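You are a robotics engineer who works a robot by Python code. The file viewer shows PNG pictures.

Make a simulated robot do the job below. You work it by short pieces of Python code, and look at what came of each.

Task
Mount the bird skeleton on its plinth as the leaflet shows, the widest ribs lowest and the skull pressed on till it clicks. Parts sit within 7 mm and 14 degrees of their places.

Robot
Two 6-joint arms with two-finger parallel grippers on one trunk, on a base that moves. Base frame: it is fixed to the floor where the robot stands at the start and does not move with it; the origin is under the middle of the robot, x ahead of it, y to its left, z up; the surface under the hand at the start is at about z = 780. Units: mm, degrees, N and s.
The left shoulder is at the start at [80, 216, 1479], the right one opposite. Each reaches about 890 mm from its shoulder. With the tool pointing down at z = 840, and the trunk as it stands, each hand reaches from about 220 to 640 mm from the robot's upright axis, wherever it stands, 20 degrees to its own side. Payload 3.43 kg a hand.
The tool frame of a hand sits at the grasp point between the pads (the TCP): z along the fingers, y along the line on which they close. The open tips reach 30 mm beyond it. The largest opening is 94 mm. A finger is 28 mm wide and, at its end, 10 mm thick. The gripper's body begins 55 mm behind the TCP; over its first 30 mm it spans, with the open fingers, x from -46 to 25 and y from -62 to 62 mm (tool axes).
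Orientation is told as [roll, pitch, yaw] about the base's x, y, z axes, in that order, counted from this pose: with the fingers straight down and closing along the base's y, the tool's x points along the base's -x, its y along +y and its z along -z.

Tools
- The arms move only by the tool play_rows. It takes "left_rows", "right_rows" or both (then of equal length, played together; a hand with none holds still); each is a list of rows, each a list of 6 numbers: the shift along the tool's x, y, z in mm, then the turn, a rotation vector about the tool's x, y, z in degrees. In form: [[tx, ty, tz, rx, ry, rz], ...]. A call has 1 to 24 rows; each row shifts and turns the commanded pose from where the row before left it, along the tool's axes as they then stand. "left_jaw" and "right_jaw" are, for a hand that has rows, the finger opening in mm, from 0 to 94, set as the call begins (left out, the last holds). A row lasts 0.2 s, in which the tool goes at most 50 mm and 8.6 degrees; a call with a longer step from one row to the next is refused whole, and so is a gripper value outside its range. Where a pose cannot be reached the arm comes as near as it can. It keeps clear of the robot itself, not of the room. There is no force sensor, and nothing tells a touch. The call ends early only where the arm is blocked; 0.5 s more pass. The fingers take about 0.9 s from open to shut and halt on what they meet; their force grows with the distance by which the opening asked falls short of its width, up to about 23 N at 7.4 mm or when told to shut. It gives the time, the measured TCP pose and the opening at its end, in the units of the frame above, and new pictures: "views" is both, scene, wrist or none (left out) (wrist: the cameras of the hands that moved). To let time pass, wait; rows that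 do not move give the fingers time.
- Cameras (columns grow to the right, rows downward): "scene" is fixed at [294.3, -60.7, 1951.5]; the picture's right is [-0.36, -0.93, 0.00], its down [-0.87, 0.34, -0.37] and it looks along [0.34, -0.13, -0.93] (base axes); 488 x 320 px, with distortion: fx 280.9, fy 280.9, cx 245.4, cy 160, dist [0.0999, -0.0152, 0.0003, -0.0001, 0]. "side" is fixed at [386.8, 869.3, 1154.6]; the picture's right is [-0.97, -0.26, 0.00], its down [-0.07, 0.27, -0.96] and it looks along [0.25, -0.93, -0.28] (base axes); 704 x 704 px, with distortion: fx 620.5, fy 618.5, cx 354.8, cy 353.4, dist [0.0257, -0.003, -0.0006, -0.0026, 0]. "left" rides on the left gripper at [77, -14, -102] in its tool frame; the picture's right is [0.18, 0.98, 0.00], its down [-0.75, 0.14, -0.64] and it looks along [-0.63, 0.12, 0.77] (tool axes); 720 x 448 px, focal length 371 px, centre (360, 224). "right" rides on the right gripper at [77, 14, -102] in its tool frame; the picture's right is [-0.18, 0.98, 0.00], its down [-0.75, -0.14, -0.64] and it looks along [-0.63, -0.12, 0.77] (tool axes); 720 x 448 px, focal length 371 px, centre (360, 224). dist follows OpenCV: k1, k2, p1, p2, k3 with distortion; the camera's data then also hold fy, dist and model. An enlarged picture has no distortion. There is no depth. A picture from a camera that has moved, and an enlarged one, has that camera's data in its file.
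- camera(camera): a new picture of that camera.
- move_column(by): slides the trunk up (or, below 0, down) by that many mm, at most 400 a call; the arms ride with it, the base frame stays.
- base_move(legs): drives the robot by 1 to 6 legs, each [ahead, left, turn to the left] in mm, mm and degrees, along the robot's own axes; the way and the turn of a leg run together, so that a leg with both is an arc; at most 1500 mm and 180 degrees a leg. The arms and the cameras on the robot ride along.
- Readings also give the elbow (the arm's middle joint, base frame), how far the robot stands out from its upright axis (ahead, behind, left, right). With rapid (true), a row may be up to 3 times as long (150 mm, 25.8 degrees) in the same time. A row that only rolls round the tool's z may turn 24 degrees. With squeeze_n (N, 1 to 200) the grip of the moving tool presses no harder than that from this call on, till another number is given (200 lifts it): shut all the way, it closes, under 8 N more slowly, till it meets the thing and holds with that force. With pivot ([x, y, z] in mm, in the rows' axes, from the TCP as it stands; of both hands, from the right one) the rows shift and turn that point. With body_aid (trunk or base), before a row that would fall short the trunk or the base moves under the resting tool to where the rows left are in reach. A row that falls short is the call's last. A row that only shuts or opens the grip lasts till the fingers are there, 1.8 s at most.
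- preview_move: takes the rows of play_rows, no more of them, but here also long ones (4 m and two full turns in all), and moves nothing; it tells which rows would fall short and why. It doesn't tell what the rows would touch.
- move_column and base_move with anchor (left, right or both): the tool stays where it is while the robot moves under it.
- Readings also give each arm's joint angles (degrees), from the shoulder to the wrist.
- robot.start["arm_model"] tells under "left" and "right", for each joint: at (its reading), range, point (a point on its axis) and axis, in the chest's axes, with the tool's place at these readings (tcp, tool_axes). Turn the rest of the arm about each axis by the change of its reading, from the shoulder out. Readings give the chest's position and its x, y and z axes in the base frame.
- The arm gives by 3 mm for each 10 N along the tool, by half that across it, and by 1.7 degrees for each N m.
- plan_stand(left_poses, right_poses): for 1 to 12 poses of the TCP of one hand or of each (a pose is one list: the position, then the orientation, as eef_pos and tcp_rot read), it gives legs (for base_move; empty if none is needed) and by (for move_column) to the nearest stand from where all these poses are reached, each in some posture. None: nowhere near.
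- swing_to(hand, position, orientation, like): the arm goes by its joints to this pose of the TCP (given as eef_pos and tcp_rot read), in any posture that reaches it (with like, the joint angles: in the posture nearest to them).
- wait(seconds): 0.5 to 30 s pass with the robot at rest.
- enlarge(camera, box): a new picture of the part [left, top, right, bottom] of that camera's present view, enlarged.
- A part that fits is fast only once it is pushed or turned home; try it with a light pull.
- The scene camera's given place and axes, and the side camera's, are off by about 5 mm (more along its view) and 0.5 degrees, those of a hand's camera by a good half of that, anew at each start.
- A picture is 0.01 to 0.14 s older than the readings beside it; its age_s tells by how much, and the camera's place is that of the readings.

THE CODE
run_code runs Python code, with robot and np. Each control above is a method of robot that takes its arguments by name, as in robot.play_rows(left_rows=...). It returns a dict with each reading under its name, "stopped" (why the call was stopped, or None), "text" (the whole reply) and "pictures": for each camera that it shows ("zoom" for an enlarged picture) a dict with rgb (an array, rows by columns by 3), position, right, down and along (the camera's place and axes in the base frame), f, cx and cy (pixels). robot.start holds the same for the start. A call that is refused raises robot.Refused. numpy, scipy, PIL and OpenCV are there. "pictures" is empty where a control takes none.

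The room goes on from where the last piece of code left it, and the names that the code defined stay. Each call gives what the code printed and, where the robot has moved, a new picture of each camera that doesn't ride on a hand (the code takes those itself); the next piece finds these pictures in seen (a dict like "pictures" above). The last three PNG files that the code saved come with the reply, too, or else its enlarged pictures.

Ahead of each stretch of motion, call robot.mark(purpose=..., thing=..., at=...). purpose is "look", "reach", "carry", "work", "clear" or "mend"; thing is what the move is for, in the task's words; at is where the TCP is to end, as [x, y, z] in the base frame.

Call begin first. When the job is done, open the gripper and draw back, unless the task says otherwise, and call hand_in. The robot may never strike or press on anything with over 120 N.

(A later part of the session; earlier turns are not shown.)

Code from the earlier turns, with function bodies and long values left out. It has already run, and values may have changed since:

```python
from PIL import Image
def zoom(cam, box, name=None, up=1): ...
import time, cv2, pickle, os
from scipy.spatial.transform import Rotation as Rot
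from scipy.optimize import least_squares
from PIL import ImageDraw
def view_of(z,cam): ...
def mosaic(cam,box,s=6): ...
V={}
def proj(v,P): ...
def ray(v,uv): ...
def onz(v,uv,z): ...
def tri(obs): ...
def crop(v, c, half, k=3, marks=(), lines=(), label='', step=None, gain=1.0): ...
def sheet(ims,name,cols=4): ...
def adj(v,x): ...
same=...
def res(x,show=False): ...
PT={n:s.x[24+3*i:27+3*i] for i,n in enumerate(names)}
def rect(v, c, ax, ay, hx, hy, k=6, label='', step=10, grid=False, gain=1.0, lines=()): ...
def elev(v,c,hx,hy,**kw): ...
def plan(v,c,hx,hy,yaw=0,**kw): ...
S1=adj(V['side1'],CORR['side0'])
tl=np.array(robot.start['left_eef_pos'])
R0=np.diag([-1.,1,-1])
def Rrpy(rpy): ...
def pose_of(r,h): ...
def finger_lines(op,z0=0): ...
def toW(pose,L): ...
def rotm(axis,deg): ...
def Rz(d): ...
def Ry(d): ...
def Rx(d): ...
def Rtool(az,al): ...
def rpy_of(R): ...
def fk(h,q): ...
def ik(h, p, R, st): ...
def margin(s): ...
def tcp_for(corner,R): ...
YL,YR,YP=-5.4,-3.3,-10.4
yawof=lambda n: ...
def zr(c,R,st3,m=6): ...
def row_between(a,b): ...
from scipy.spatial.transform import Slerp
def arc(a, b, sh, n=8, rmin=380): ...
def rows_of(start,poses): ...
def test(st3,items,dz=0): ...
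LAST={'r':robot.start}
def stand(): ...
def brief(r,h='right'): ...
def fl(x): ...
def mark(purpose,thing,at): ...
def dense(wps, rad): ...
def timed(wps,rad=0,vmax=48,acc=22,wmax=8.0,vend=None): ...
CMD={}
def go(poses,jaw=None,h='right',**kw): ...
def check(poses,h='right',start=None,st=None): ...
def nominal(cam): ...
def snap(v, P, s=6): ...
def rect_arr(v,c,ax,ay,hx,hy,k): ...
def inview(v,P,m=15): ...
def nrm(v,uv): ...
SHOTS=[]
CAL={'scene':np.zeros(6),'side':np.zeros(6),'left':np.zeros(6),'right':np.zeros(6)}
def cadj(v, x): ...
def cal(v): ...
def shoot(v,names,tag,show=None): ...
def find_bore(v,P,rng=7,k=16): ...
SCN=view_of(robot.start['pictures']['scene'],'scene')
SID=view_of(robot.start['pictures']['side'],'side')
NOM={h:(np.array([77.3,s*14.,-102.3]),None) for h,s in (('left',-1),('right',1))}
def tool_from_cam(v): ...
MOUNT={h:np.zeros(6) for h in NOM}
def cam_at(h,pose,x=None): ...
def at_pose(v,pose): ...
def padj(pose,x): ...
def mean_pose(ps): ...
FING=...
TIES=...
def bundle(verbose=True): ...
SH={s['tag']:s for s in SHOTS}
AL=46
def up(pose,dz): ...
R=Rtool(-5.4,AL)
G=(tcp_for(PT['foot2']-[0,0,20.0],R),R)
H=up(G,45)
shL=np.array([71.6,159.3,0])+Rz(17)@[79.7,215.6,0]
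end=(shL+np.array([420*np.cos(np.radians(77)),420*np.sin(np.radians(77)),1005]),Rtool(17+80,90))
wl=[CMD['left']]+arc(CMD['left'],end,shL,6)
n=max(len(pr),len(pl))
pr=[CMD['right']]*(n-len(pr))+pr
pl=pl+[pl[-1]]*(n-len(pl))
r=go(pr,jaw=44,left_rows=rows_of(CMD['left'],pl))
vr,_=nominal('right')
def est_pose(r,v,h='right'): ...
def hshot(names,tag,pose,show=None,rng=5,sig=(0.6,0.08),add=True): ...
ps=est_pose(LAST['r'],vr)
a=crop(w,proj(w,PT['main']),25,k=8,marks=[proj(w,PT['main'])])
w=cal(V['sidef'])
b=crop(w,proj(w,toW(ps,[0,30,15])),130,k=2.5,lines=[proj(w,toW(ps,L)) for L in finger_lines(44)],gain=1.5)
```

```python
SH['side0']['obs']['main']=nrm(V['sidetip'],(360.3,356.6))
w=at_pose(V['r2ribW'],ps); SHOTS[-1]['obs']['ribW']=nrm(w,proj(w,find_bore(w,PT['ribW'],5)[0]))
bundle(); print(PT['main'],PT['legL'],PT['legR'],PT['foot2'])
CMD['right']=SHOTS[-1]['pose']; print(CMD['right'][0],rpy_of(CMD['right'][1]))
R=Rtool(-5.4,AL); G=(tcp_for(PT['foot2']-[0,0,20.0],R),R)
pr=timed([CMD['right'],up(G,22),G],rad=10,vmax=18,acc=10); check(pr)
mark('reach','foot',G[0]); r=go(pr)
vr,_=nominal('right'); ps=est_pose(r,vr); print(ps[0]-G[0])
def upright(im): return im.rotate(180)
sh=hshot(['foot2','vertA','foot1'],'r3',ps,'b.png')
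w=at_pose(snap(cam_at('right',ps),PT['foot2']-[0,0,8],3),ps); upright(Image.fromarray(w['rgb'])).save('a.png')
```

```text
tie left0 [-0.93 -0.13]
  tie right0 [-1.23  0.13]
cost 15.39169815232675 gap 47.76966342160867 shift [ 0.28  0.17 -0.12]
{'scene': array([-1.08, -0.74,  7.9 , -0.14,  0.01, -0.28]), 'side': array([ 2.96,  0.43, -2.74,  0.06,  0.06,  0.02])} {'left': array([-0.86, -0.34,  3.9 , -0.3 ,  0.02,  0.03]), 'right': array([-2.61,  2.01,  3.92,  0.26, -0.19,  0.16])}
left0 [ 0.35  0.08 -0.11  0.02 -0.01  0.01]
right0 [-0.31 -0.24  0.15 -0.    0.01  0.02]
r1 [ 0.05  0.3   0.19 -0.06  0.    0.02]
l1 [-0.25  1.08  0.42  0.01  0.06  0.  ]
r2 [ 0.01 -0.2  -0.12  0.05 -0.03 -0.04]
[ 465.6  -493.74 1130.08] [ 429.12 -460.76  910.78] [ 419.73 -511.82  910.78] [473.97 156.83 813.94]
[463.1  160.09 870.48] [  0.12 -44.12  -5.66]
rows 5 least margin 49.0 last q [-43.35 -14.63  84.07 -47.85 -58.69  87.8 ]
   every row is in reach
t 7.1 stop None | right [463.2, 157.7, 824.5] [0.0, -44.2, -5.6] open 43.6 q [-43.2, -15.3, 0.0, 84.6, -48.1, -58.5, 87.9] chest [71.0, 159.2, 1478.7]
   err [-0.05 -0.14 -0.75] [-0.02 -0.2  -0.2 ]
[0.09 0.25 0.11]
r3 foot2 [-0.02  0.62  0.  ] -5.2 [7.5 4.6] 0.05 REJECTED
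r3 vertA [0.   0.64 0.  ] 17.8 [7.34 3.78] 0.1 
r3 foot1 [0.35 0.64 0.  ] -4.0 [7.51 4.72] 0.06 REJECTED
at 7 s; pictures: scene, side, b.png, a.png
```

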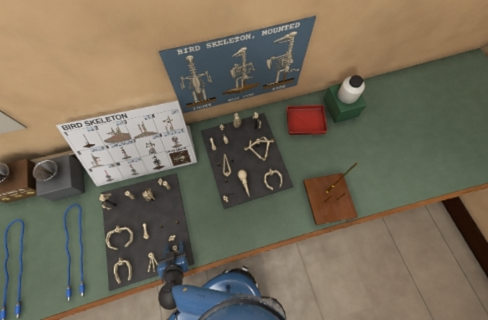

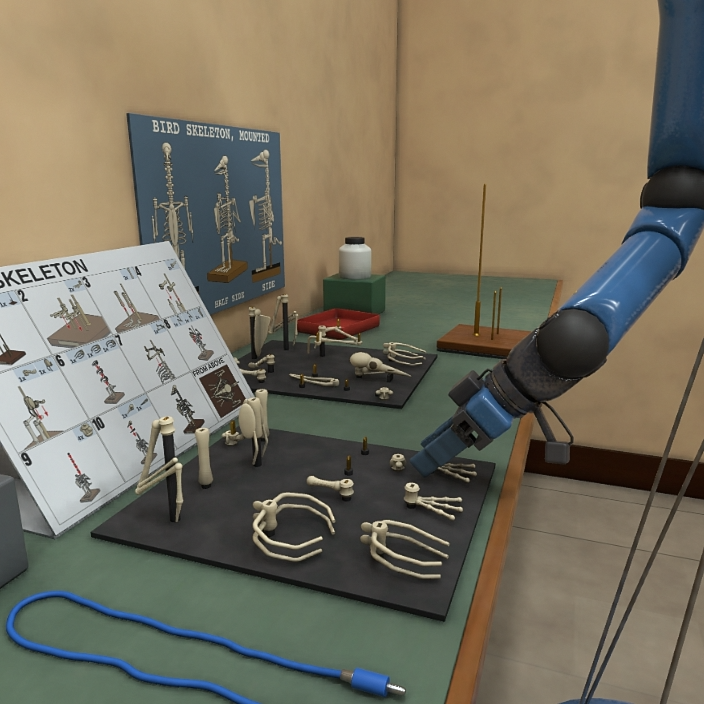

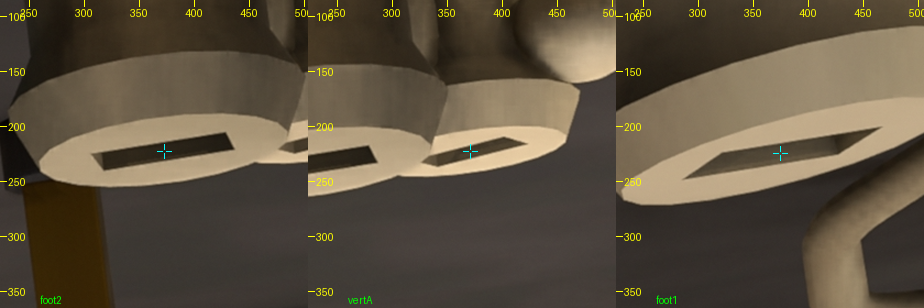

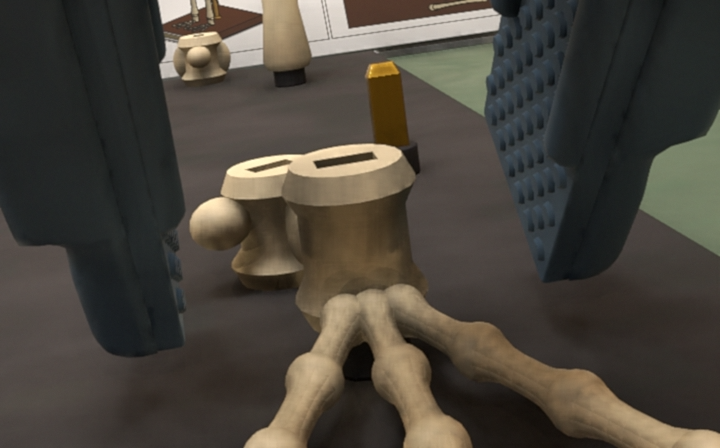

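```python
def grip(jaw,n=1,**kw): return go([CMD['right']]*n,jaw=jaw,**kw)
def hand_view(P_tool=(8,0,22),s=3):
    return snap(dict(cam_at('right',(np.zeros(3),np.eye(3)))),P_tool,s)
pre=hand_view()
mark('reach','foot',CMD['right'][0]); r=grip(0)
post=hand_view()
sheet([upright(Image.fromarray(pre['rgb'])),upright(Image.fromarray(post['rgb']))],'a.png')
```

```text
t 8.3 stop None | right [463.2, 158.0, 825.0] [0.1, -44.1, -5.4] open 14.8 q [-43.2, -15.3, 0.0, 84.7, -48.0, -58.5, 87.8] chest [70.9, 159.2, 1478.7]
   err [-0.05  0.16 -0.25] [ 0.06 -0.11  0.07]
at 8 s; pictures: scene, side, a.png
```

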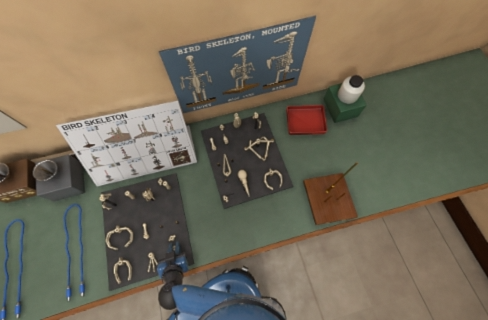

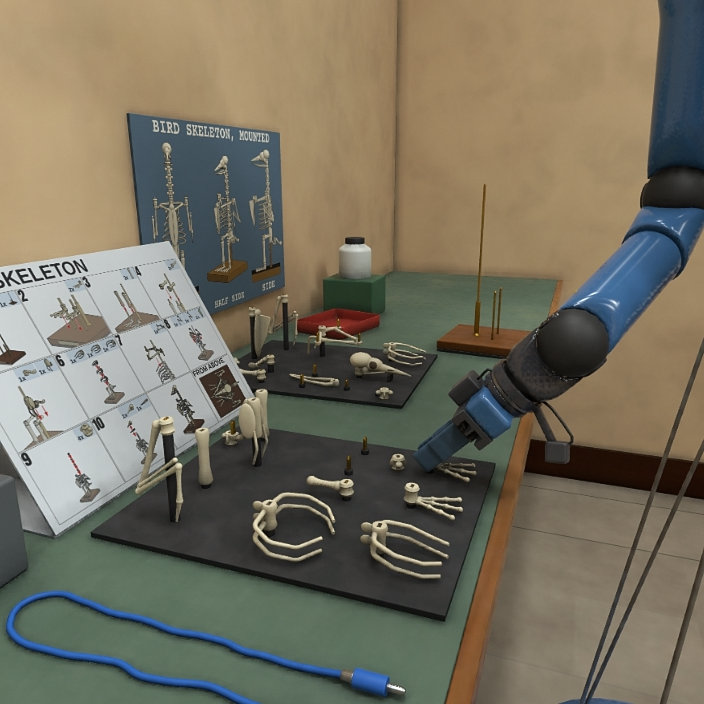

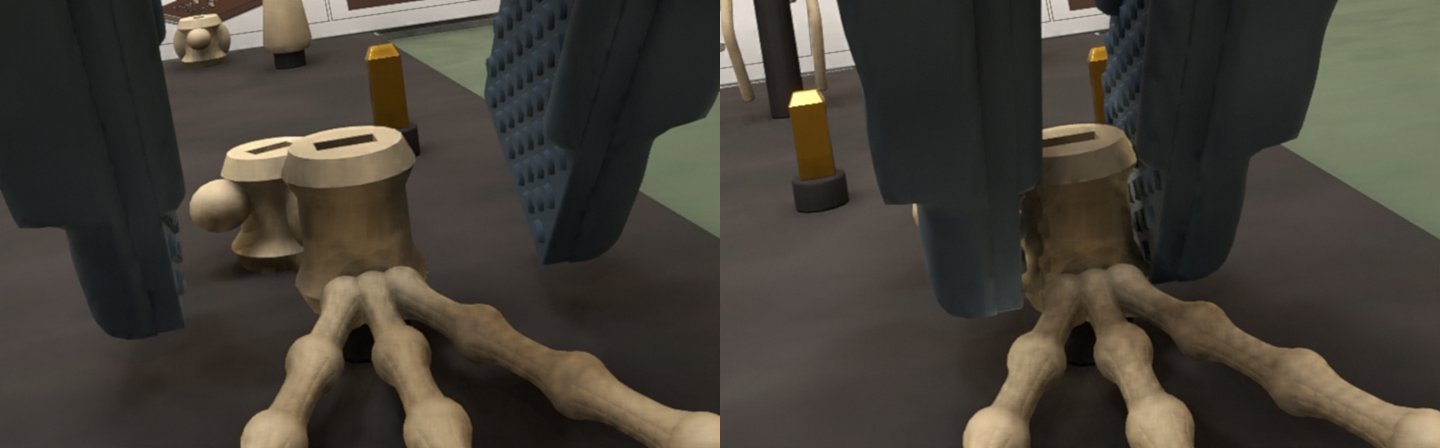

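```python
def boxpts(x,y,z,st=5):
    g=[np.linspace(a,b,max(2,int(np.ceil((b-a)/st))+1)) for a,b in (x,y,z)]
    X,Y,Z=np.meshgrid(*g,indexing='ij'); m=np.zeros(X.shape,bool); m[[0,-1]]=1; m[:,[0,-1]]=1; m[:,:,[0,-1]]=1
    return np.stack([X[m],Y[m],Z[m]],1)
def gripper_pts(op):
    P={}
    f=[]
    for s in (1,-1):
        a=sorted([s*op/2,s*(op/2+10)]); f.append(boxpts((-14,14),a,(0,30),3))
        a=sorted([s*op/2,s*(op/2+17)]); f.append(boxpts((-14.5,14.5),a,(-42,2),4))
        a=sorted([s*op/2,s*(op/2+22)]); f.append(boxpts((-16,16),a,(-55,-42),5))
    P['finger']=np.concatenate(f)
    P['body']=np.concatenate([boxpts((-25,25),(-62,62),(-107,-55)),boxpts((-46,-25),(-35,35),(-98,-57),3),boxpts((-35,35),(-35,35),(-240,-107),10)])
    P['cam']=np.concatenate([boxpts((68,105),(-3,34),(-132,-95)),boxpts((30,70),(0,20),(-142,-112))])
    return P
def segdist(P,a,b):
    d=b-a; t=np.clip((P-a)@d/max(d@d,1e-9),0,1); return np.linalg.norm(P-a-t[:,None]*d,axis=1)
def local(n,yaw=None,top=None):
    o=PT[n] if top is None else np.asarray(top,float); Q=Rz(yawof(n) if yaw is None else yaw)
    return lambda *p: o+Q@np.array(p,float)
RIB={'ribW':(31,45,38,16),'ribM':(25,35.5,31,16),'ribN':(19,26.5,23,16)}
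def shape(n):
    # capsules in the part's axes (x to the bird's back, y to the robot's left), origin at the top of the bore
    k=n.rstrip('12ABCDWMN') if not n.startswith('wing') else 'wing'; C=[]
    hub=lambda h: [((0,0,-8.3),(0,0,-h+8.3),8.5),((0,0,-4),(0,0,-4),7)]
    if k=='foot': C=hub(20.5)+[((-8,0,-16),(-55,y,-17),3.5) for y in (-18,0,18)]
    if k=='shin': C=hub(68.3)
    if k=='thigh': C=hub(16.6)+[((10,0,-7),(42,0,-5),6)]
    if k=='pelvis': C=hub(50)+[((8,s*9,-13),(8,s*9,-38),9) for s in(1,-1)]+[((8,0,-48),(33,0,-52),5),((33,0,-48),(33,0,-30),4)]+[((0,s*14,-38),(-4,s*16,-85),3) for s in(1,-1)]
    if k=='tail': C=hub(16.6)+[((10,0,-6),(45,0,-20),5)]
    if k=='vert': C=hub(18.3)+[((0,-10,-7),(0,10,-7),4.6)]
    if k=='rib':
        w=RIB[n]; C=hub(30.6)+[((12,0,-3),(12,0,-22),6)]
        for s in(1,-1):
            for z in(-7,-22):
                L=[(1,s*7,z),(-1,s*w[0],z-1),(-25,s*w[1],z-5),(-51,s*w[2],z-9),(-67,s*w[3],z-12)]; C+=[(a,b,2.4) for a,b in zip(L,L[1:])]
    if k=='shoulder': C=hub(18.5)+[c for s in(1,-1) for c in (((0,s*7,-10),(-11,s*56,-16),5),((-11,s*56,-18),(-11,s*56,0),5),((-8,s*42,-13),(-72,0,-22),4),((-8,s*40,-13),(20,s*30,-15),3),((20,s*30,-15),(25,s*26,-50),3))]+[((-74,0,-24),(-74,0,-6),5)]
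    if k=='wing':
        s=1 if n=='wingA' else -1; C=hub(16.6)+[((10,s*3,-5),(32,s*10,-85),5),((32,s*12,-85),(-22,s*16,-42),5),((-22,s*16,-42),(-20,s*18,-108),4)]
    if k=='breast': C=hub(16.6)+[((-11,0,-9),(-11,0,-9),10),((-12,0,-28),(-12,0,-85),15),((-34,0,-20),(-16,0,-90),4)]
    if k=='jaw': C=[((0,0,-5),(0,0,-5),8)]+[((0,s*11,-5),(-92,s*2,-2),3.5) for s in(1,-1)]
    if k=='skull': C=[((-2,0,17),(-2,0,17),19),((0,0,-5),(0,0,0),8.5),((-28,0,12),(-28,0,12),14),((-30,0,10),(-100,0,-8),6)]
    return C
PT['skull']=np.array([660,-185,812.])
WHERE={n:(PT[n].copy(),yawof(n)) for n in PT if n not in('legL','legR','main')}
for n,y in (('jaw',167.5),('vertA',17.6),('vertB',78.5),('vertC',-76.9),('vertD',77.4)): WHERE[n]=(PT[n].copy(),y)
ONMAT=set(WHERE); HELD={'n':None}
POSTS=[(n,PT[n].copy()) for n in WHERE if not n.startswith('vert') and n!='jaw']
def obstacles(skip=()):
    O_=[]
    for n,(p,y) in WHERE.items():
        if n in skip or n==HELD['n']: continue
        O_+=[(n,p+Rz(y)@np.array(a,float),p+Rz(y)@np.array(b,float),r) for a,b,r in shape(n)]
    for n,p in POSTS:
        if n not in skip: O_.append(('post '+n,np.r_[p[:2],787],p-[0,0,{'shin1':50,'shin2':50,'pelvis':32,'ribW':14,'ribM':14,'ribN':14}.get(n,3)],4))
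    for n in('legL','legR','main'):
        if n not in skip: O_.append((n,np.r_[PT[n][:2],804],PT[n]-[0,0,3],3.5))
    return O_
def clearance(poses,op,skip=(),skipheld=(),start=None,n=4):
    GP=gripper_pts(op)
    if HELD['n']:
        q=[np.linspace(a,b,max(2,int(np.linalg.norm(np.subtract(a,b))/4))) for a,b,r in shape(HELD['n'])]; rr=np.concatenate([[c[2]]*len(x) for c,x in zip(shape(HELD['n']),q)])
        GP['held']=HELD['p']+np.concatenate(q)@HELD['R'].T
    al=[start or CMD['right']]+list(poses); best={}
    for a,b in zip(al,al[1:]):
        sl=Slerp([0,1],Rot.from_matrix([a[1],b[1]]))
        for s in np.linspace(0,1,n+1)[1:]:
            p=a[0]+s*(b[0]-a[0]); R=sl(s).as_matrix()
            for k,Pp in GP.items():
                X=p+Pp@R.T; c=X.mean(0); rad=np.linalg.norm(X-c,axis=1).max()
                key=(k,'mat'); best[key]=min(best.get(key,99),(X[:,2]-(rr if k=='held' else 0)).min()-787.3)
                for nm,A,B_,r in OBST[k=='held'] if False else obstacles_cache(skip,skipheld,k=='held'):
                    if segdist(c[None],A,B_)[0]-rad-r>30: continue
                    d=(segdist(X,A,B_)-(rr if k=='held' else 0)).min()-r; key=(k,nm); best[key]=min(best.get(key,99),d)
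    _OC.clear(); print('  clear:',[(k[0],k[1],round(float(d),1)) for k,d in sorted(best.items(),key=lambda x:x[1]) if d<25][:8])
_OC={}
def obstacles_cache(skip,skipheld,held):
    if held not in _OC: _OC[held]=obstacles(tuple(skip)+(tuple(skipheld) if held else ()))
    return _OC[held]
def hold(n,pose,top=None,Rp=None):
    top=WHERE[n][0] if top is None else top; Rp=Rz(WHERE[n][1]) if Rp is None else Rp
    HELD.update(n=n,p=pose[1].T@(top-pose[0]),R=pose[1].T@Rp); print('held',n,HELD['p'])
def pose_for(top,yaw=YP):
    R=Rz(yaw)@HELD['R'].T; return (np.asarray(top,float)-R@HELD['p'],R)
def track(a,b,show=None):
    # shift of the bone between two hand pictures, in mm at 140 mm, by region
    ga,gb=[cv2.cvtColor(x['rgb'],cv2.COLOR_RGB2GRAY) for x in (a,b)]
    bone=lambda im: (im[...,0].astype(int)-im[...,2]>18)&(im[...,2]>0.45*im[...,0])
    m=cv2.erode(cv2.dilate((bone(a['rgb'])&bone(b['rgb'])).astype(np.uint8),np.ones((7,7))),np.ones((3,3)))
    gb=np.clip(gb*(ga[m>0].mean()/gb[m>0].mean()),0,255).astype(np.uint8)
    p0=cv2.goodFeaturesToTrack(ga,40,0.05,18,mask=m,blockSize=7); p1,st,er=cv2.calcOpticalFlowPyrLK(ga,gb,p0,None,winSize=(21,21),maxLevel=2)
    im=Image.fromarray(b['rgb']); d=ImageDraw.Draw(im)
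    for q0,q1,e in zip(p0[:,0],p1[:,0],er[:,0]):
        if e<9: d.line([tuple(q1),tuple(q1+5*(q1-q0))],fill=(255,0,0)); d.ellipse([q1[0]-2,q1[1]-2,q1[0]+2,q1[1]+2],fill=(0,255,255))
    return upright(im)
true=(ps[0]-[0,0.62,0],ps[1]); hold('foot2',true); HELD['p'][1]=0; G=CMD['right']; HELD['R']=G[1].T@Rz(-5.4)
H=pose_for(PT['legR']+[0,0,20.5+7])
wp=[G,up(G,75),(np.array([600,-100,975.]),Rtool(-8,AL)),up(H,[-5,105,25]),up(H,[0,0,14]),H]
pr=timed(wp,rad=[(45,60),220,70,(30,10)],vmax=[30,48,48,35,14],acc=20); check(pr); clearance(pr,15,skipheld=('foot2',))
```

```text
held foot2 [ 0.32  0.36 15.6 ]
rows 22 least margin 7.6 last q [ 99.41  17.54  70.59  42.86 -76.24 -78.15]
   right hand would fall short: row 9, 10, 11, 12, 13, 14, 15, 16, 17, 18, 19, 20, 21, 22 (row 9: the arm would meet the robot's body; short by 26.0 mm and 0.0 degrees; another posture of the arm reaches the last pose; with body_aid the robot looks for a place from which the rows are in reach)
  clear: [('finger', 'post foot2', 3.5), ('held', 'legR', 6.3), ('held', 'mat', 8.1), ('finger', 'mat', 8.9), ('finger', 'legR', 9.5), ('finger', 'vertA', 17.9), ('finger', 'main', 19.5), ('held', 'vertA', 25.0)]
at 8 s; pictures: scene, side
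```

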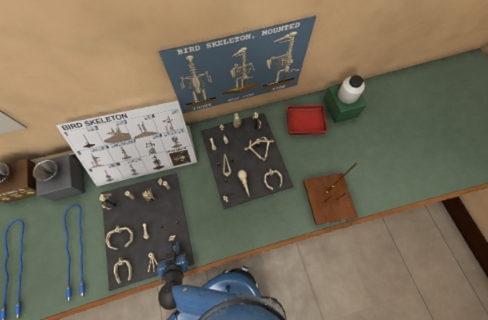

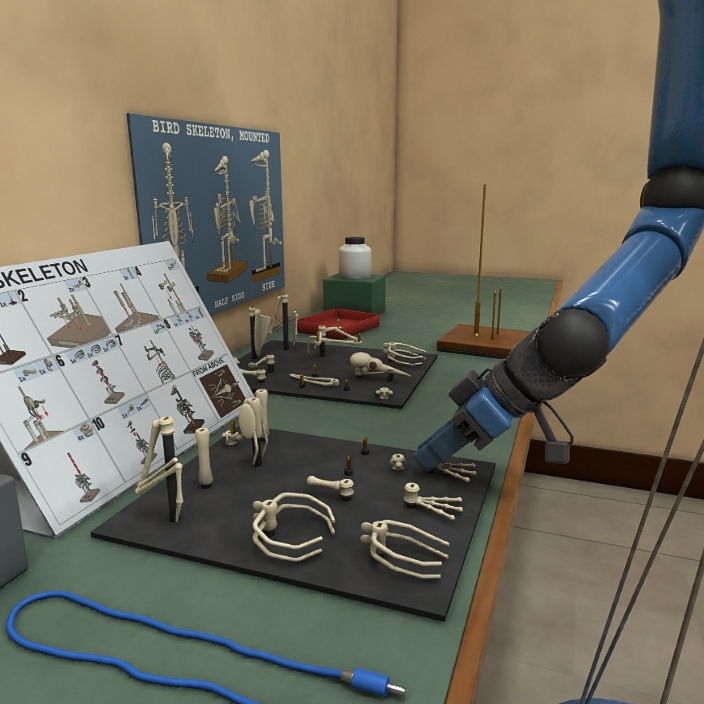

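```python
def qs(poses):
    for p,R in poses: s=ik('right',p,R,stand()); print(p,None if s is None else np.round(s['q']))
for via in ([660,-110,965],[700,-120,965],[740,-130,965]):
    wp=[G,up(G,70),(np.array(via,float),Rtool(-8,AL)),up(H,[-5,95,22]),up(H,[0,0,14]),H]
    pr=timed(wp,rad=[(42,60),230,70,(30,10)],vmax=[32,48,48,38,16],acc=22)
    ok=check(pr)
    if ok: break
if ok:
    clearance(pr,15,skipheld=('foot2',))
    mark('carry','foot',H[0]); r=go(pr)
    now=hand_view(); sheet([upright(Image.fromarray(post['rgb'])),track(post,now)],'a.png')
else: qs(pr)
```

```text
rows 21 least margin 7.6 last q [ 99.41  17.54  70.59  42.86 -76.24 -78.15]
   right hand would fall short: row 10, 11, 12, 13, 14, 15, 16, 17, 18, 19, 20 (row 10: the arm would meet the robot's body; short by 34.0 mm and 0.0 degrees; another posture of the arm reaches the last pose; with body_aid the robot looks for a place from which the rows are in reach)
rows 22 least margin 7.6 last q [ 99.41  17.54  70.59  42.86 -76.24 -78.15]
   every row is in reach
  clear: [('finger', 'post foot2', 3.3), ('held', 'legR', 6.3), ('held', 'mat', 8.5), ('finger', 'mat', 9.3), ('finger', 'legR', 9.5), ('finger', 'vertA', 18.1), ('finger', 'main', 19.5), ('finger', 'legL', 24.8)]
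t 13.2 stop None | right [413.1, -511.0, 951.3] [0.1, -43.8, -10.4] open 14.8 q [99.3, 18.5, 0.0, 69.5, 42.8, -76.3, -78.2] chest [71.0, 159.3, 1478.7]
   err [ 3.8  -1.09  1.57] [0.11 0.18 0.07]
at 13 s; pictures: scene, side, a.png
```

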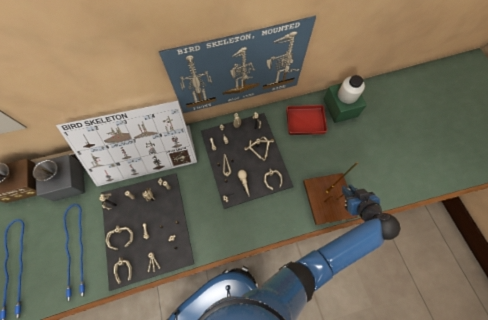

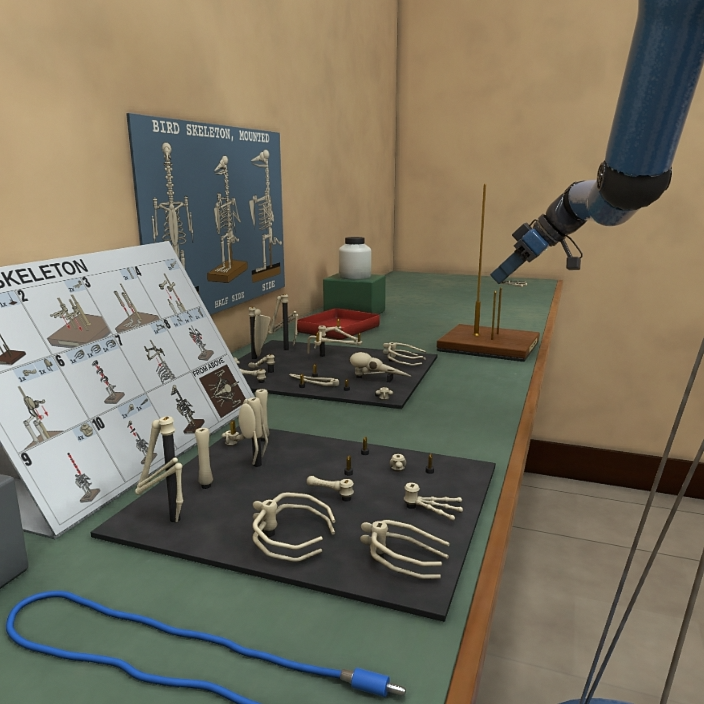

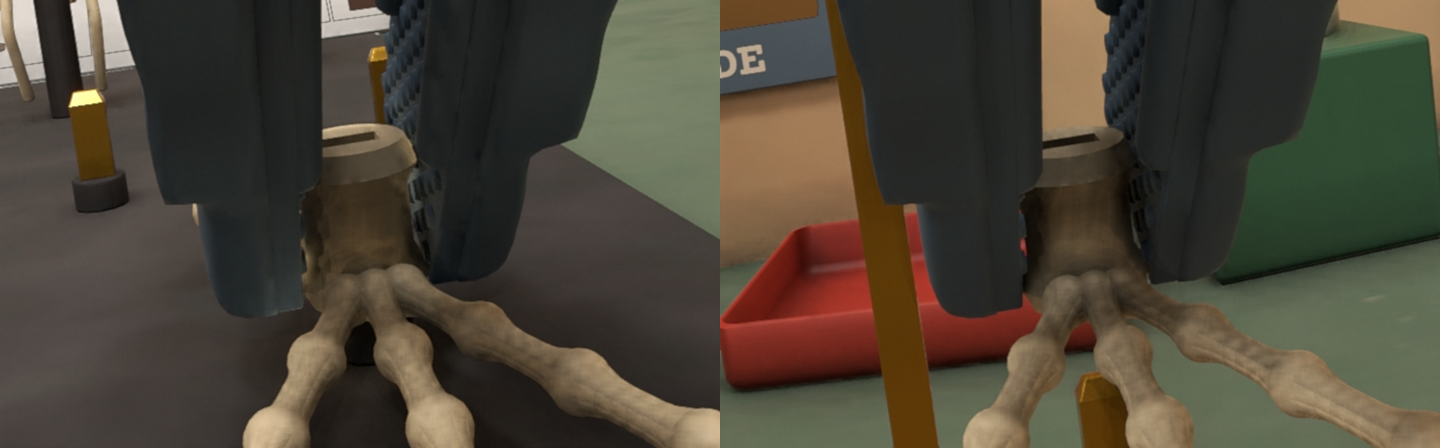

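```python
p2=[s for s in SHOTS if s['tag']=='r2'][0]['pose']; E=Rtool(-5.4,46)@p2[1].T
CMD['right']=(p2[0]+E@(CMD['right'][0]-p2[0]),E@CMD['right'][1]); print(CMD['right'][0],rpy_of(CMD['right'][1]))
def circ(c,R,r,n=40):
    t=np.linspace(0,2*np.pi,n+1); return np.asarray(c)+np.stack([r*np.cos(t),r*np.sin(t),0*t],1)@R.T
def rod_lines(tip,yaw=YP,L=60,R=None):
    Q=Rz(yaw) if R is None else R; Ls=[]
    for a in(1,-1):
        for b in(1,-1): Ls.append(np.array([[a*.5,b*2.25,0],[a*1.75,b*3.5,-3],[a*1.75,b*3.5,-L]]))
    Ls.append(np.array([[.5,2.25,0],[.5,-2.25,0],[-.5,-2.25,0],[-.5,2.25,0],[.5,2.25,0]]))
    return [np.asarray(tip)+l@Q.T for l in Ls]
def hub_lines(top,Rp,h):
    f=lambda z: top+Rp[:,2]*z; bore=np.array([[2,3.75,0],[2,-3.75,0],[-2,-3.75,0],[-2,3.75,0],[2,3.75,0]])
    return [circ(f(0),Rp,7),circ(f(-3),Rp,8.3),circ(f(-h+3),Rp,8.5),circ(f(-h),Rp,7),f(0)+bore@Rp.T,f(-h)+bore@Rp.T]
def held_world(ps): return ps[0]+ps[1]@HELD['p'],ps[1]@HELD['R']
def now_pose():
    v,_=nominal('right'); a=pose_of(LAST['r'],'right'); b=tool_from_cam(v); c=CMD['right']
    print('  reading',a[0]-c[0],'camera',b[0]-c[0],'rot',Rot.from_matrix(a[1]@c[1].T).as_rotvec(degrees=True),Rot.from_matrix(b[1]@c[1].T).as_rotvec(degrees=True))
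    return mean_pose([a,b,c])
def gold(im):
    f=im.astype(np.float32); return (f[...,0]-f[...,2])/(f[...,0]+6)
ps=now_pose(); c=cam_at('right',ps); top,Rp=held_world(ps)
G_=(0,255,0)
wh=at_pose(snap(c,PT['legR']+[0,0,10],4),ps)
a=elev(wh,PT['legR'],(-14,14),(-8,32),k=18,step=2,gain=1.6,lines=[(l,G_) for l in rod_lines(PT['legR'])]+hub_lines(top,Rp,20.5))
wl=at_pose(snap(c,PT['legL'],6),ps)
b=elev(wl,PT['legL'],(-8,8),(-30,10),k=18,step=2,gain=1.6,lines=[(l,G_) for l in rod_lines(PT['legL'])])
ws=cal(snap(cal(SID),PT['legR']))
d=elev(ws,PT['legR'],(-20,20),(-8,32),k=18,step=2,gain=1.6,lines=[(l,G_) for l in rod_lines(PT['legR'])]+hub_lines(top,Rp,20.5)[2:4]+[(toW(ps,L),(0,200,255)) for L in finger_lines(14.8)[:4]])
S_=Image.new('RGB',(a.width+b.width+d.width,a.height)); S_.paste(a,(0,0)); S_.paste(b,(a.width,0)); S_.paste(d,(a.width+b.width,0)); S_.save('a.png')
print(top-Rp[:,2]*20.5-PT['legR'])
```

```text
[ 411.58 -509.97  950.68] [ -0.13 -43.89 -10.13]
  reading [ 1.52 -1.03  0.62] camera [ 0.73 -0.47  0.51] rot [ 0.18  0.06 -0.11] [ 0.18 -0.06 -0.06]
[ 2.97 -0.52  8.3 ]
at 13 s; pictures: a.png
```

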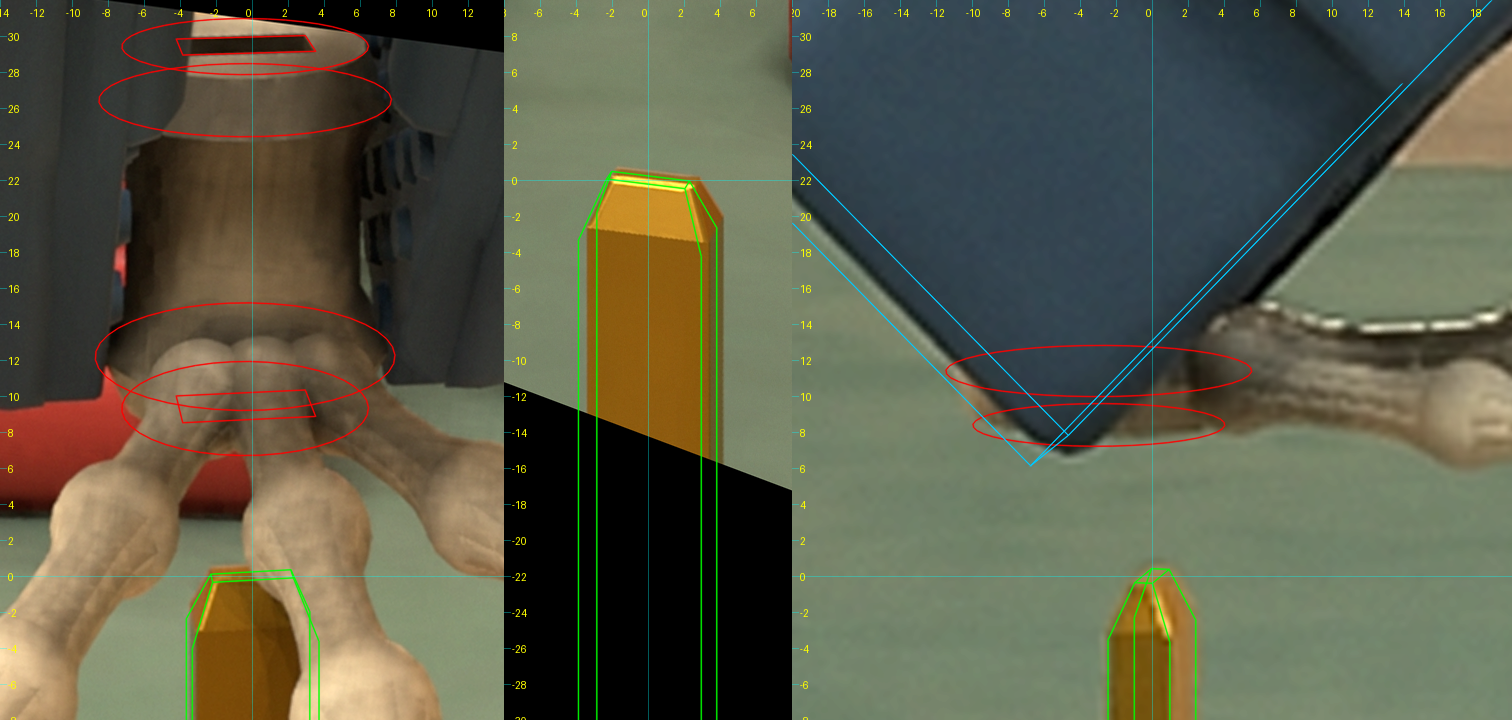

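```python
C=CMD['right']; T=up(C,[-2.4,0.2,-17]); pr=timed([C,up(C,[-2.4,0.2,-3]),T],rad=2,vmax=[6,6],acc=6)
print(len(pr)); mark('carry','foot',T[0]); r=go(pr)
nw=hand_view(); sheet([upright(Image.fromarray(now['rgb'])),track(now,nw)],'a.png'); ps=now_pose()
```

```text
4
t 14.3 stop None | right [410.0, -511.0, 933.5] [0.1, -43.8, -10.5] open 14.8 q [99.6, 18.9, 0.0, 65.8, 43.4, -74.1, -80.7] chest [70.9, 158.9, 1478.7]
   err [ 0.82 -1.23 -0.18] [ 0.18  0.06 -0.21]
  reading [ 0.82 -1.23 -0.18] camera [-0.11  0.17  0.06] rot [ 0.18  0.06 -0.21] [ 0.32 -0.02 -0.11]
at 14 s; pictures: scene, side, a.png
```

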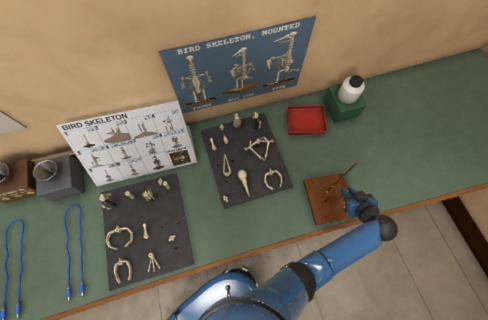

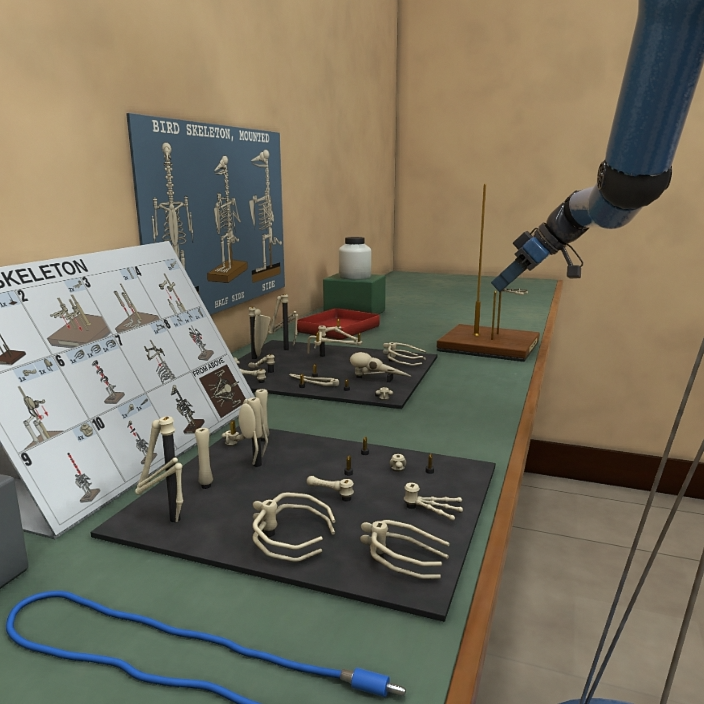

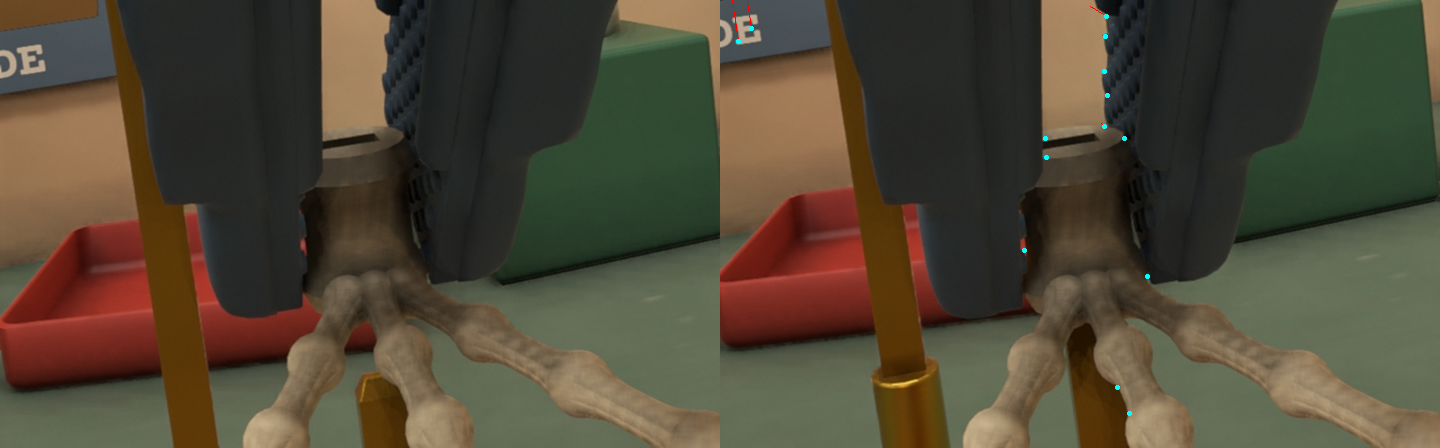

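```python
C=CMD['right']; T=up(C,-97.3); pr=timed([C,T],vmax=22,acc=8)
if check(pr):
    clearance(pr,15,skipheld=('legR',))
    mark('carry','foot',T[0]); r=go(pr)
    nw2=hand_view(); ps=now_pose()
    ws=cal(snap(cal(SID),np.r_[PT['legR'][:2],850])); top,Rp=held_world(ps); print(top)
    sheet([track(nw,nw2),elev(ws,np.r_[PT['legR'][:2],804.3],(-50,70),(-15,60),k=6,gain=1.5)],'a.png')
```

```text
rows 8 least margin 3.9 last q [  99.39   29.02   29.85   52.47  -56.28 -101.82]
   every row is in reach
  clear: [('finger', 'legR', 3.9), ('body', 'legR', 13.7), ('held', 'mat', 16.9), ('finger', 'mat', 17.7), ('finger', 'main', 19.8), ('body', 'legL', 20.5), ('finger', 'legL', 23.8)]
t 16.1 stop None | right [409.7, -510.0, 836.9] [0.1, -43.8, -10.5] open 14.8 q [99.6, 30.5, 0.0, 27.4, 52.8, -56.0, -102.6] chest [70.9, 158.8, 1478.7]
   err [ 0.52 -0.23  0.52] [ 0.18  0.06 -0.21]
  reading [ 0.52 -0.23  0.52] camera [-0.75  0.31 -0.17] rot [ 0.18  0.06 -0.21] [ 0.29  0.04 -0.14]
[ 419.51 -511.63  825.01]
at 16 s; pictures: scene, side, a.png
```

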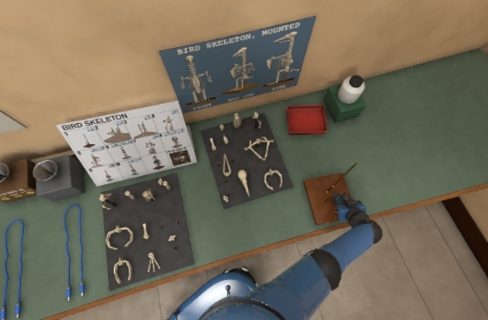

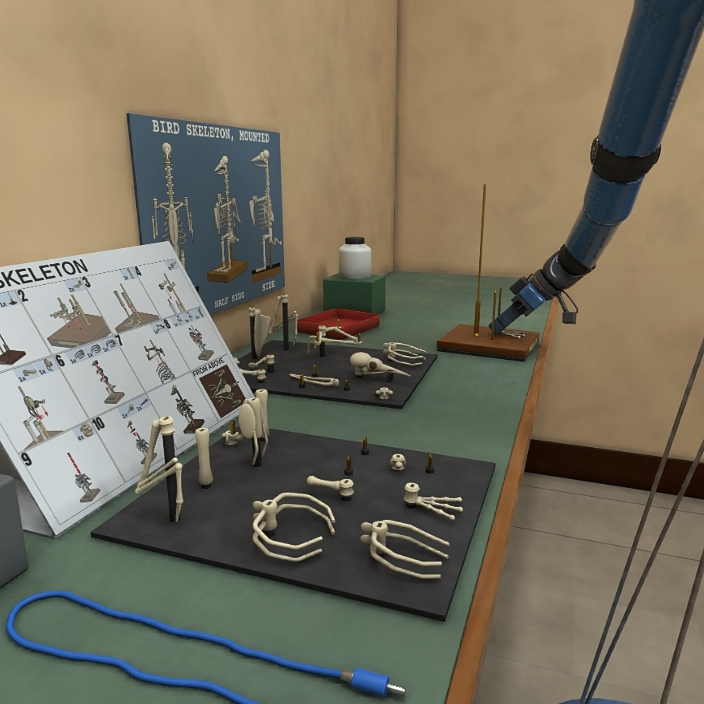

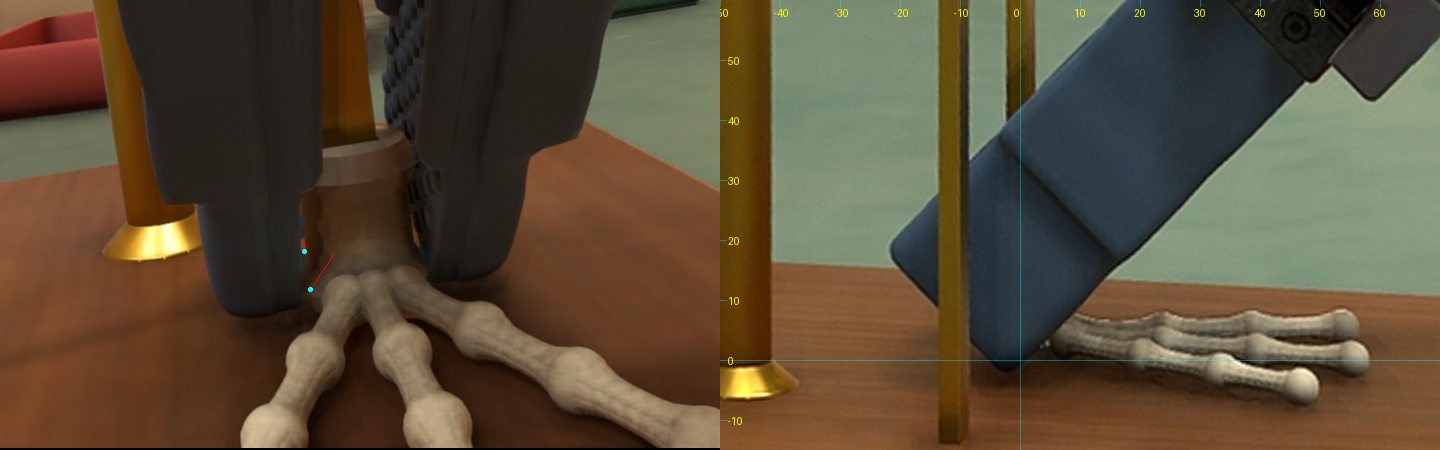

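```python
def okrows(poses,start=None):
    t=robot.preview_move(right_rows=rows_of(start or CMD['right'],poses[:24]))['text']; return 'every row' in t,t
def thin(poses):
    return poses if len(poses)<=24 else [poses[int(i)] for i in np.round(np.linspace(0,len(poses)-1,24))]
def swing(head,tail,hrad,trad,hv,tv,zv=None,acc=26,xs=(640,670,700,730,760),yv=-120,vrad=240):
    # head and tail are lists of poses; a via point outboard of the shoulder keeps the elbow off the trunk
    a,b=head[-1],tail[0]; Rm=Slerp([0,1],Rot.from_matrix([a[1],b[1]]))(0.5).as_matrix()
    for x in (None,)+tuple(xs):
        if x is None: wp=head+tail; rad=hrad+trad; vm=hv+[49]+tv
        else: wp=head+[(np.array([x,yv,zv or max(a[0][2],b[0][2])]),Rm)]+tail; rad=hrad+[vrad]+trad; vm=hv+[49,49]+tv
        pr=timed(wp,rad=rad,vmax=vm,acc=acc)
        ms=[ik('right',p,R,stand()) for p,R in pr]
        if any(m is None for m in ms) or min(margin(m) for m in ms)<1.5: t='own ik'; continue
        if max(np.abs(np.diff([m['q'] for m in ms],axis=0)).max(0)[[0,3,5]])>24: t='fast joint'; continue
        ok,t=okrows(thin(pr))
        if ok: print('via',x,'rows',len(pr)); return pr
    print('NO PATH',t); return None
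def back(pose,d): return (pose[0]-d*pose[1][:,2],pose[1])
def placed(n,top,yaw=YP): WHERE[n]=(np.array(top,float),yaw); HELD['n']=None
def grasp_pose(n,depth,al=AL,az=None,f=0):
    R=Rtool(WHERE[n][1] if az is None else az,al); d=R[:,2].copy(); d[2]=0; d/=max(np.linalg.norm(d),1e-9)
    return (tcp_for(WHERE[n][0]-[0,0,depth]+f*d,R),R)
mark('clear','foot',CMD['right'][0]); grip(36); placed('foot2',np.r_[PT['legR'][:2],824.8])
C=CMD['right']; G=grasp_pose('foot1',20); H=up(G,30)
pr=swing([C,back(C,70),up(back(C,70),[10,110,40])],[up(G,80),H],[35,80],[(60,35)],[35,49],[30],zv=930)
clearance(pr,36)
if len(pr)<=24:
    mark('reach','foot',H[0]); r=go(pr); ps=now_pose()
    hshot(['foot1'],'r4',ps,'a.png',add=False)
```

```text
t 16.9 stop None | right [409.9, -509.9, 836.7] [0.1, -43.8, -10.4] open 35.7 q [99.6, 30.6, 0.0, 27.2, 52.9, -55.9, -102.7] chest [71.0, 158.9, 1478.7]
   err [ 0.72 -0.13  0.32] [ 0.18  0.06 -0.11]
via 700 rows 24
  clear: [('finger', 'foot2', 9.4), ('finger', 'legL', 13.3), ('finger', 'legR', 14.1), ('finger', 'foot1', 15.8), ('body', 'legR', 16.1), ('finger', 'post foot1', 18.2), ('finger', 'mat', 19.9), ('finger', 'main', 20.4)]
t 22.1 stop None | right [472.6, 248.8, 854.7] [0.0, -44.2, -5.6] open 35.7 q [-50.1, -4.2, 0.0, 80.4, -45.8, -68.1, 87.4] chest [71.1, 159.2, 1478.7]
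   err [ 1.06  1.36 -0.53] [-0.02 -0.2  -0.2 ]
  reading [ 1.06  1.36 -0.53] camera [ 0.52 -0.23 -0.09] rot [-0.02 -0.2  -0.2 ] [ 0.  -0.2 -0.2]
r4 foot1 [-1.27  0.38  0.  ] -5.0 [7.54 4.35] 0.07
at 22 s; pictures: scene, side, a.png
```

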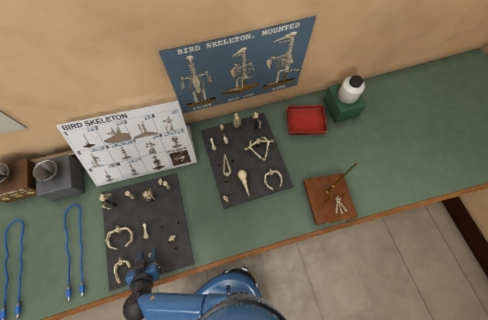

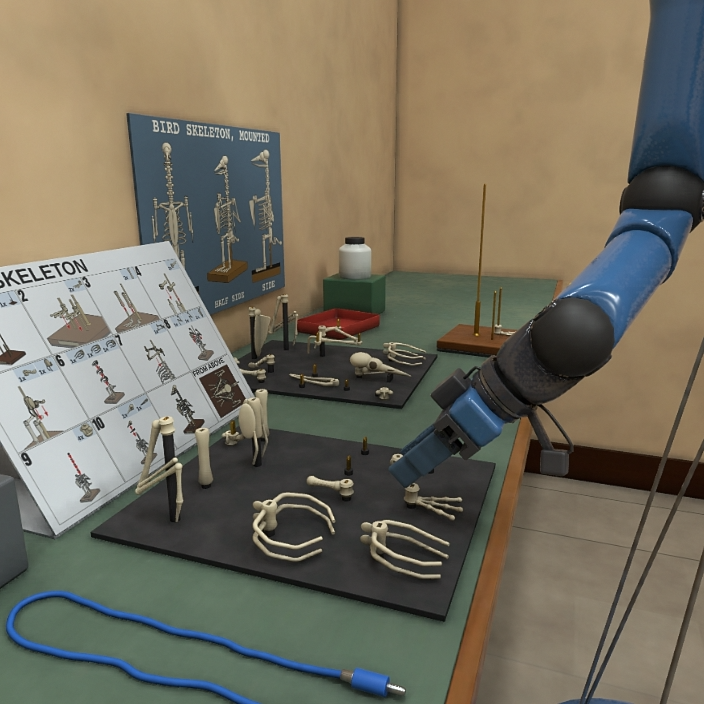

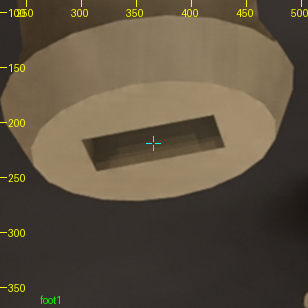

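```python
def finger_edges(w,ps,op,edges=('tip','low'),dbg=None):
    # offsets (mm, outward) of the near finger's outline in the side picture w from the model at pose ps
    sg=1 if (w['p']-ps[0])@ps[1][:,1]>0 else -1; r=1.8; ys=[sg*(op/2+0.8+r),sg*(op/2+10-r)]
    f=w['rgb'].astype(np.float32); blue=(f[...,2]-f[...,0])/(f[...,2]+f[...,0]+10); out=[]
    sc=w['f']/((toW(ps,[0,ys[1],25])-w['p'])@w['R'][2])
    for e in edges:
        base={'tip':[(x,30-r) for x in np.linspace(-9,9,13)],'low':[(14-r,z) for z in np.linspace(5,25,13)],'top':[(-14+r,z) for z in np.linspace(5,25,13)]}[e]
        o={'tip':(0,0,1),'low':(1,0,0),'top':(-1,0,0)}[e]
        U=[proj(w,toW(ps,[[x,y,z] for x,z in base])) for y in ys]; t=U[0][-1]-U[0][0]; t/=np.linalg.norm(t); n=np.array([-t[1],t[0]])
        if n@(proj(w,toW(ps,np.array([base[0][0],ys[0],base[0][1]])+o))-U[0][0])<0: n=-n
        k=int((U[1][6]-U[0][6])@n>0); Q=U[k]+n*r*sc; s=np.arange(-3.5,3.5,.05)
        G_=(Q[:,None,:]+s[None,:,None]*n*sc-0.5).astype(np.float32)
        B_=cv2.remap(blue,G_[...,0],G_[...,1],cv2.INTER_LINEAR); ds=[]
        for b in B_:
            a0,a1=np.median(b[:20]),np.median(b[-20:])
            if a0-a1>0.08:
                m=np.clip((b-a1)/(a0-a1),0,1); i=np.where(m>0.5)[0].max(); ds.append(s[i])
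        if len(ds)>=4:
            N=n[0]*w['R'][0]+n[1]*w['R'][1]; out.append((e,N,float(np.median(ds)),float(np.std(ds))))
            if dbg is not None: dbg.append(Q+n*sc*np.median(ds))
    return out
p2=[s for s in SHOTS if s['tag']=='r2'][0]['pose']
print('r2',[(e,round(d,2),round(sd,2)) for e,N,d,sd in finger_edges(cal(V['sidef']),p2,43.6)])
ws=cal(snap(cal(SID),toW(ps,[0,20,20]))); dbg=[]; fe=finger_edges(ws,ps,35.7,dbg=dbg); print([(e,N,round(d,2),round(sd,2)) for e,N,d,sd in fe])
crop(ws,proj(ws,toW(ps,[0,25,15])),140,k=2,lines=dbg,gain=1.5).save('a.png')
```

```text
r2 [('tip', 0.2, 0.04), ('low', 0.65, 0.22)]
[('tip', array([ 0.67,  0.37, -0.64]), 0.1, 0.02), ('low', array([-0.65,  0.06, -0.76]), -0.05, 0.58)]
at 22 s; pictures: a.png
```

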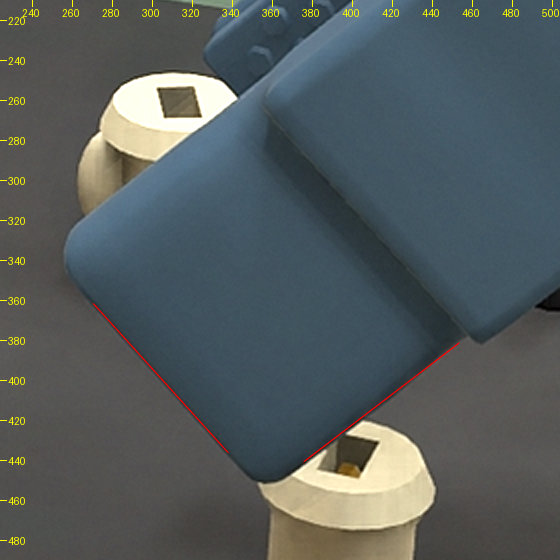

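```python
BIAS={'tip':0.2,'low':0.6,'top':0.6}
def locate(ps,rays=(),planes=(),side=True,op=None,prior=0.6,quiet=False):
    # rays: (true point, where the hand camera at pose ps puts it); planes: (normal, shift of the hand along it, sigma)
    A=[np.eye(3)/prior]; b=[np.zeros(3)]; c=cam_at('right',ps)['p']
    for P,Q in rays:
        d=(Q-c)/np.linalg.norm(Q-c); M=np.eye(3)-np.outer(d,d); A.append(M/.18); b.append(M@(P-Q)/.18)
    for N,d,sg in planes: A.append(np.array(N)[None]/sg); b.append([d/sg])
    if side:
        op=LAST['r']['right_opening'] if op is None else op
        ws=cal(snap(cal(SID),toW(ps,[0,0,20]))); fe=finger_edges(ws,ps,op)
        if not quiet: print('  side edges',[(e,round(d-BIAS[e],2),round(sd,2)) for e,N,d,sd in fe])
        for e,N,d,sd in fe:
            sg=np.hypot(.25,sd*.7); A.append(N[None]/sg); b.append([(d-BIAS[e])/sg])
    A=np.concatenate(A); b=np.concatenate(b); x=np.linalg.lstsq(A,b,rcond=None)[0]
    print('  located: from estimate',x,'from command',ps[0]+x-CMD['right'][0],'misfit',round(float(np.abs(A@x-b).max()),1))
    return (ps[0]+x,ps[1])
def bore_ray(n,ps,rng=4):
    P=WHERE[n][0]; w=at_pose(snap(cam_at('right',ps),P),ps); Q,a,sz,e=find_bore(w,P,rng); print('  bore',n,Q-P,round(a,1),sz,round(e,2))
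    return [(P,Q)] if e<.14 and abs(sz[0]-7.5)<.5 and abs(sz[1]-4.1)<.8 else []
def descend_grip(n,G,tp,thing,jaw=0,**kw):
    # tp: the hand's true pose at the hover
    off=tp[0]-CMD['right'][0]; C=CMD['right']; T=(G[0]-off,G[1]); hgt=C[0][2]-T[0][2]
    pr=timed([C,up(T,hgt*.55),T],rad=8,vmax=16,acc=9); mark('reach',thing,G[0]); go(pr)
    a=hand_view(); r=grip(jaw,**kw); b=hand_view(); hold(n,G); return a,b
tp=locate(ps,bore_ray('foot1',ps))
pre,post=descend_grip('foot1',G,tp,'foot')
sheet([upright(Image.fromarray(x['rgb'])) for x in (pre,post)],'a.png')
C=CMD['right']; H=pose_for(PT['legL']+[0,0,20.5+6])
pr=swing([C,up(C,70)],[up(H,[-5,95,22]),up(H,14),H],[(42,60)],[70,(30,10)],[32],[38,16],zv=965)
clearance(pr,15,skipheld=('foot1',))
if 13.5<LAST['r']['right_opening']<16.5 and len(pr)<=24:
    mark('carry','foot',H[0]); r=go(pr); ps=now_pose()
```

```text
bore foot1 [-1.27  0.38  0.  ] -5.0 [7.55 4.35] 0.07
  side edges [('tip', -0.05, 0.04), ('low', -0.65, 0.57)]
  located: from estimate [ 0.35 -0.16  0.39] from command [0.87 0.22 0.18] misfit 0.7
t 23.3 stop None | right [472.1, 247.7, 825.4] [0.0, -44.1, -5.5] open 35.7 q [-50.2, -2.2, 0.0, 72.5, -47.7, -64.1, 92.2] chest [71.0, 159.3, 1478.7]
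   err [1.43 0.48 0.35] [-0.01 -0.1  -0.1 ]
t 24.0 stop None | right [472.2, 247.8, 825.1] [-0.1, -44.1, -5.5] open 14.7 q [-50.2, -2.2, 0.0, 72.4, -47.7, -64.0, 92.2] chest [71.0, 159.1, 1478.7]
   err [1.53 0.58 0.05] [-0.08 -0.09 -0.17]
held foot1 [ 0.11 -0.   15.61]
via 700 rows 22
  clear: [('finger', 'post foot1', 3.2), ('held', 'legL', 5.3), ('finger', 'legL', 8.6), ('held', 'mat', 8.9), ('finger', 'mat', 9.6), ('finger', 'main', 19.7)]
t 28.8 stop None | right [418.3, -458.6, 948.2] [0.0, -44.2, -10.6] open 14.7 q [97.5, 9.7, 0.0, 81.2, 42.2, -76.8, -74.8] chest [71.0, 159.1, 1478.7]
   err [-0.22  0.22 -0.38] [-0.04 -0.2  -0.2 ]
  reading [-0.22  0.22 -0.38] camera [ 1.17 -0.48  0.19] rot [-0.04 -0.2  -0.2 ] [-0.1  -0.18 -0.2 ]
at 29 s; pictures: scene, side, a.png
```

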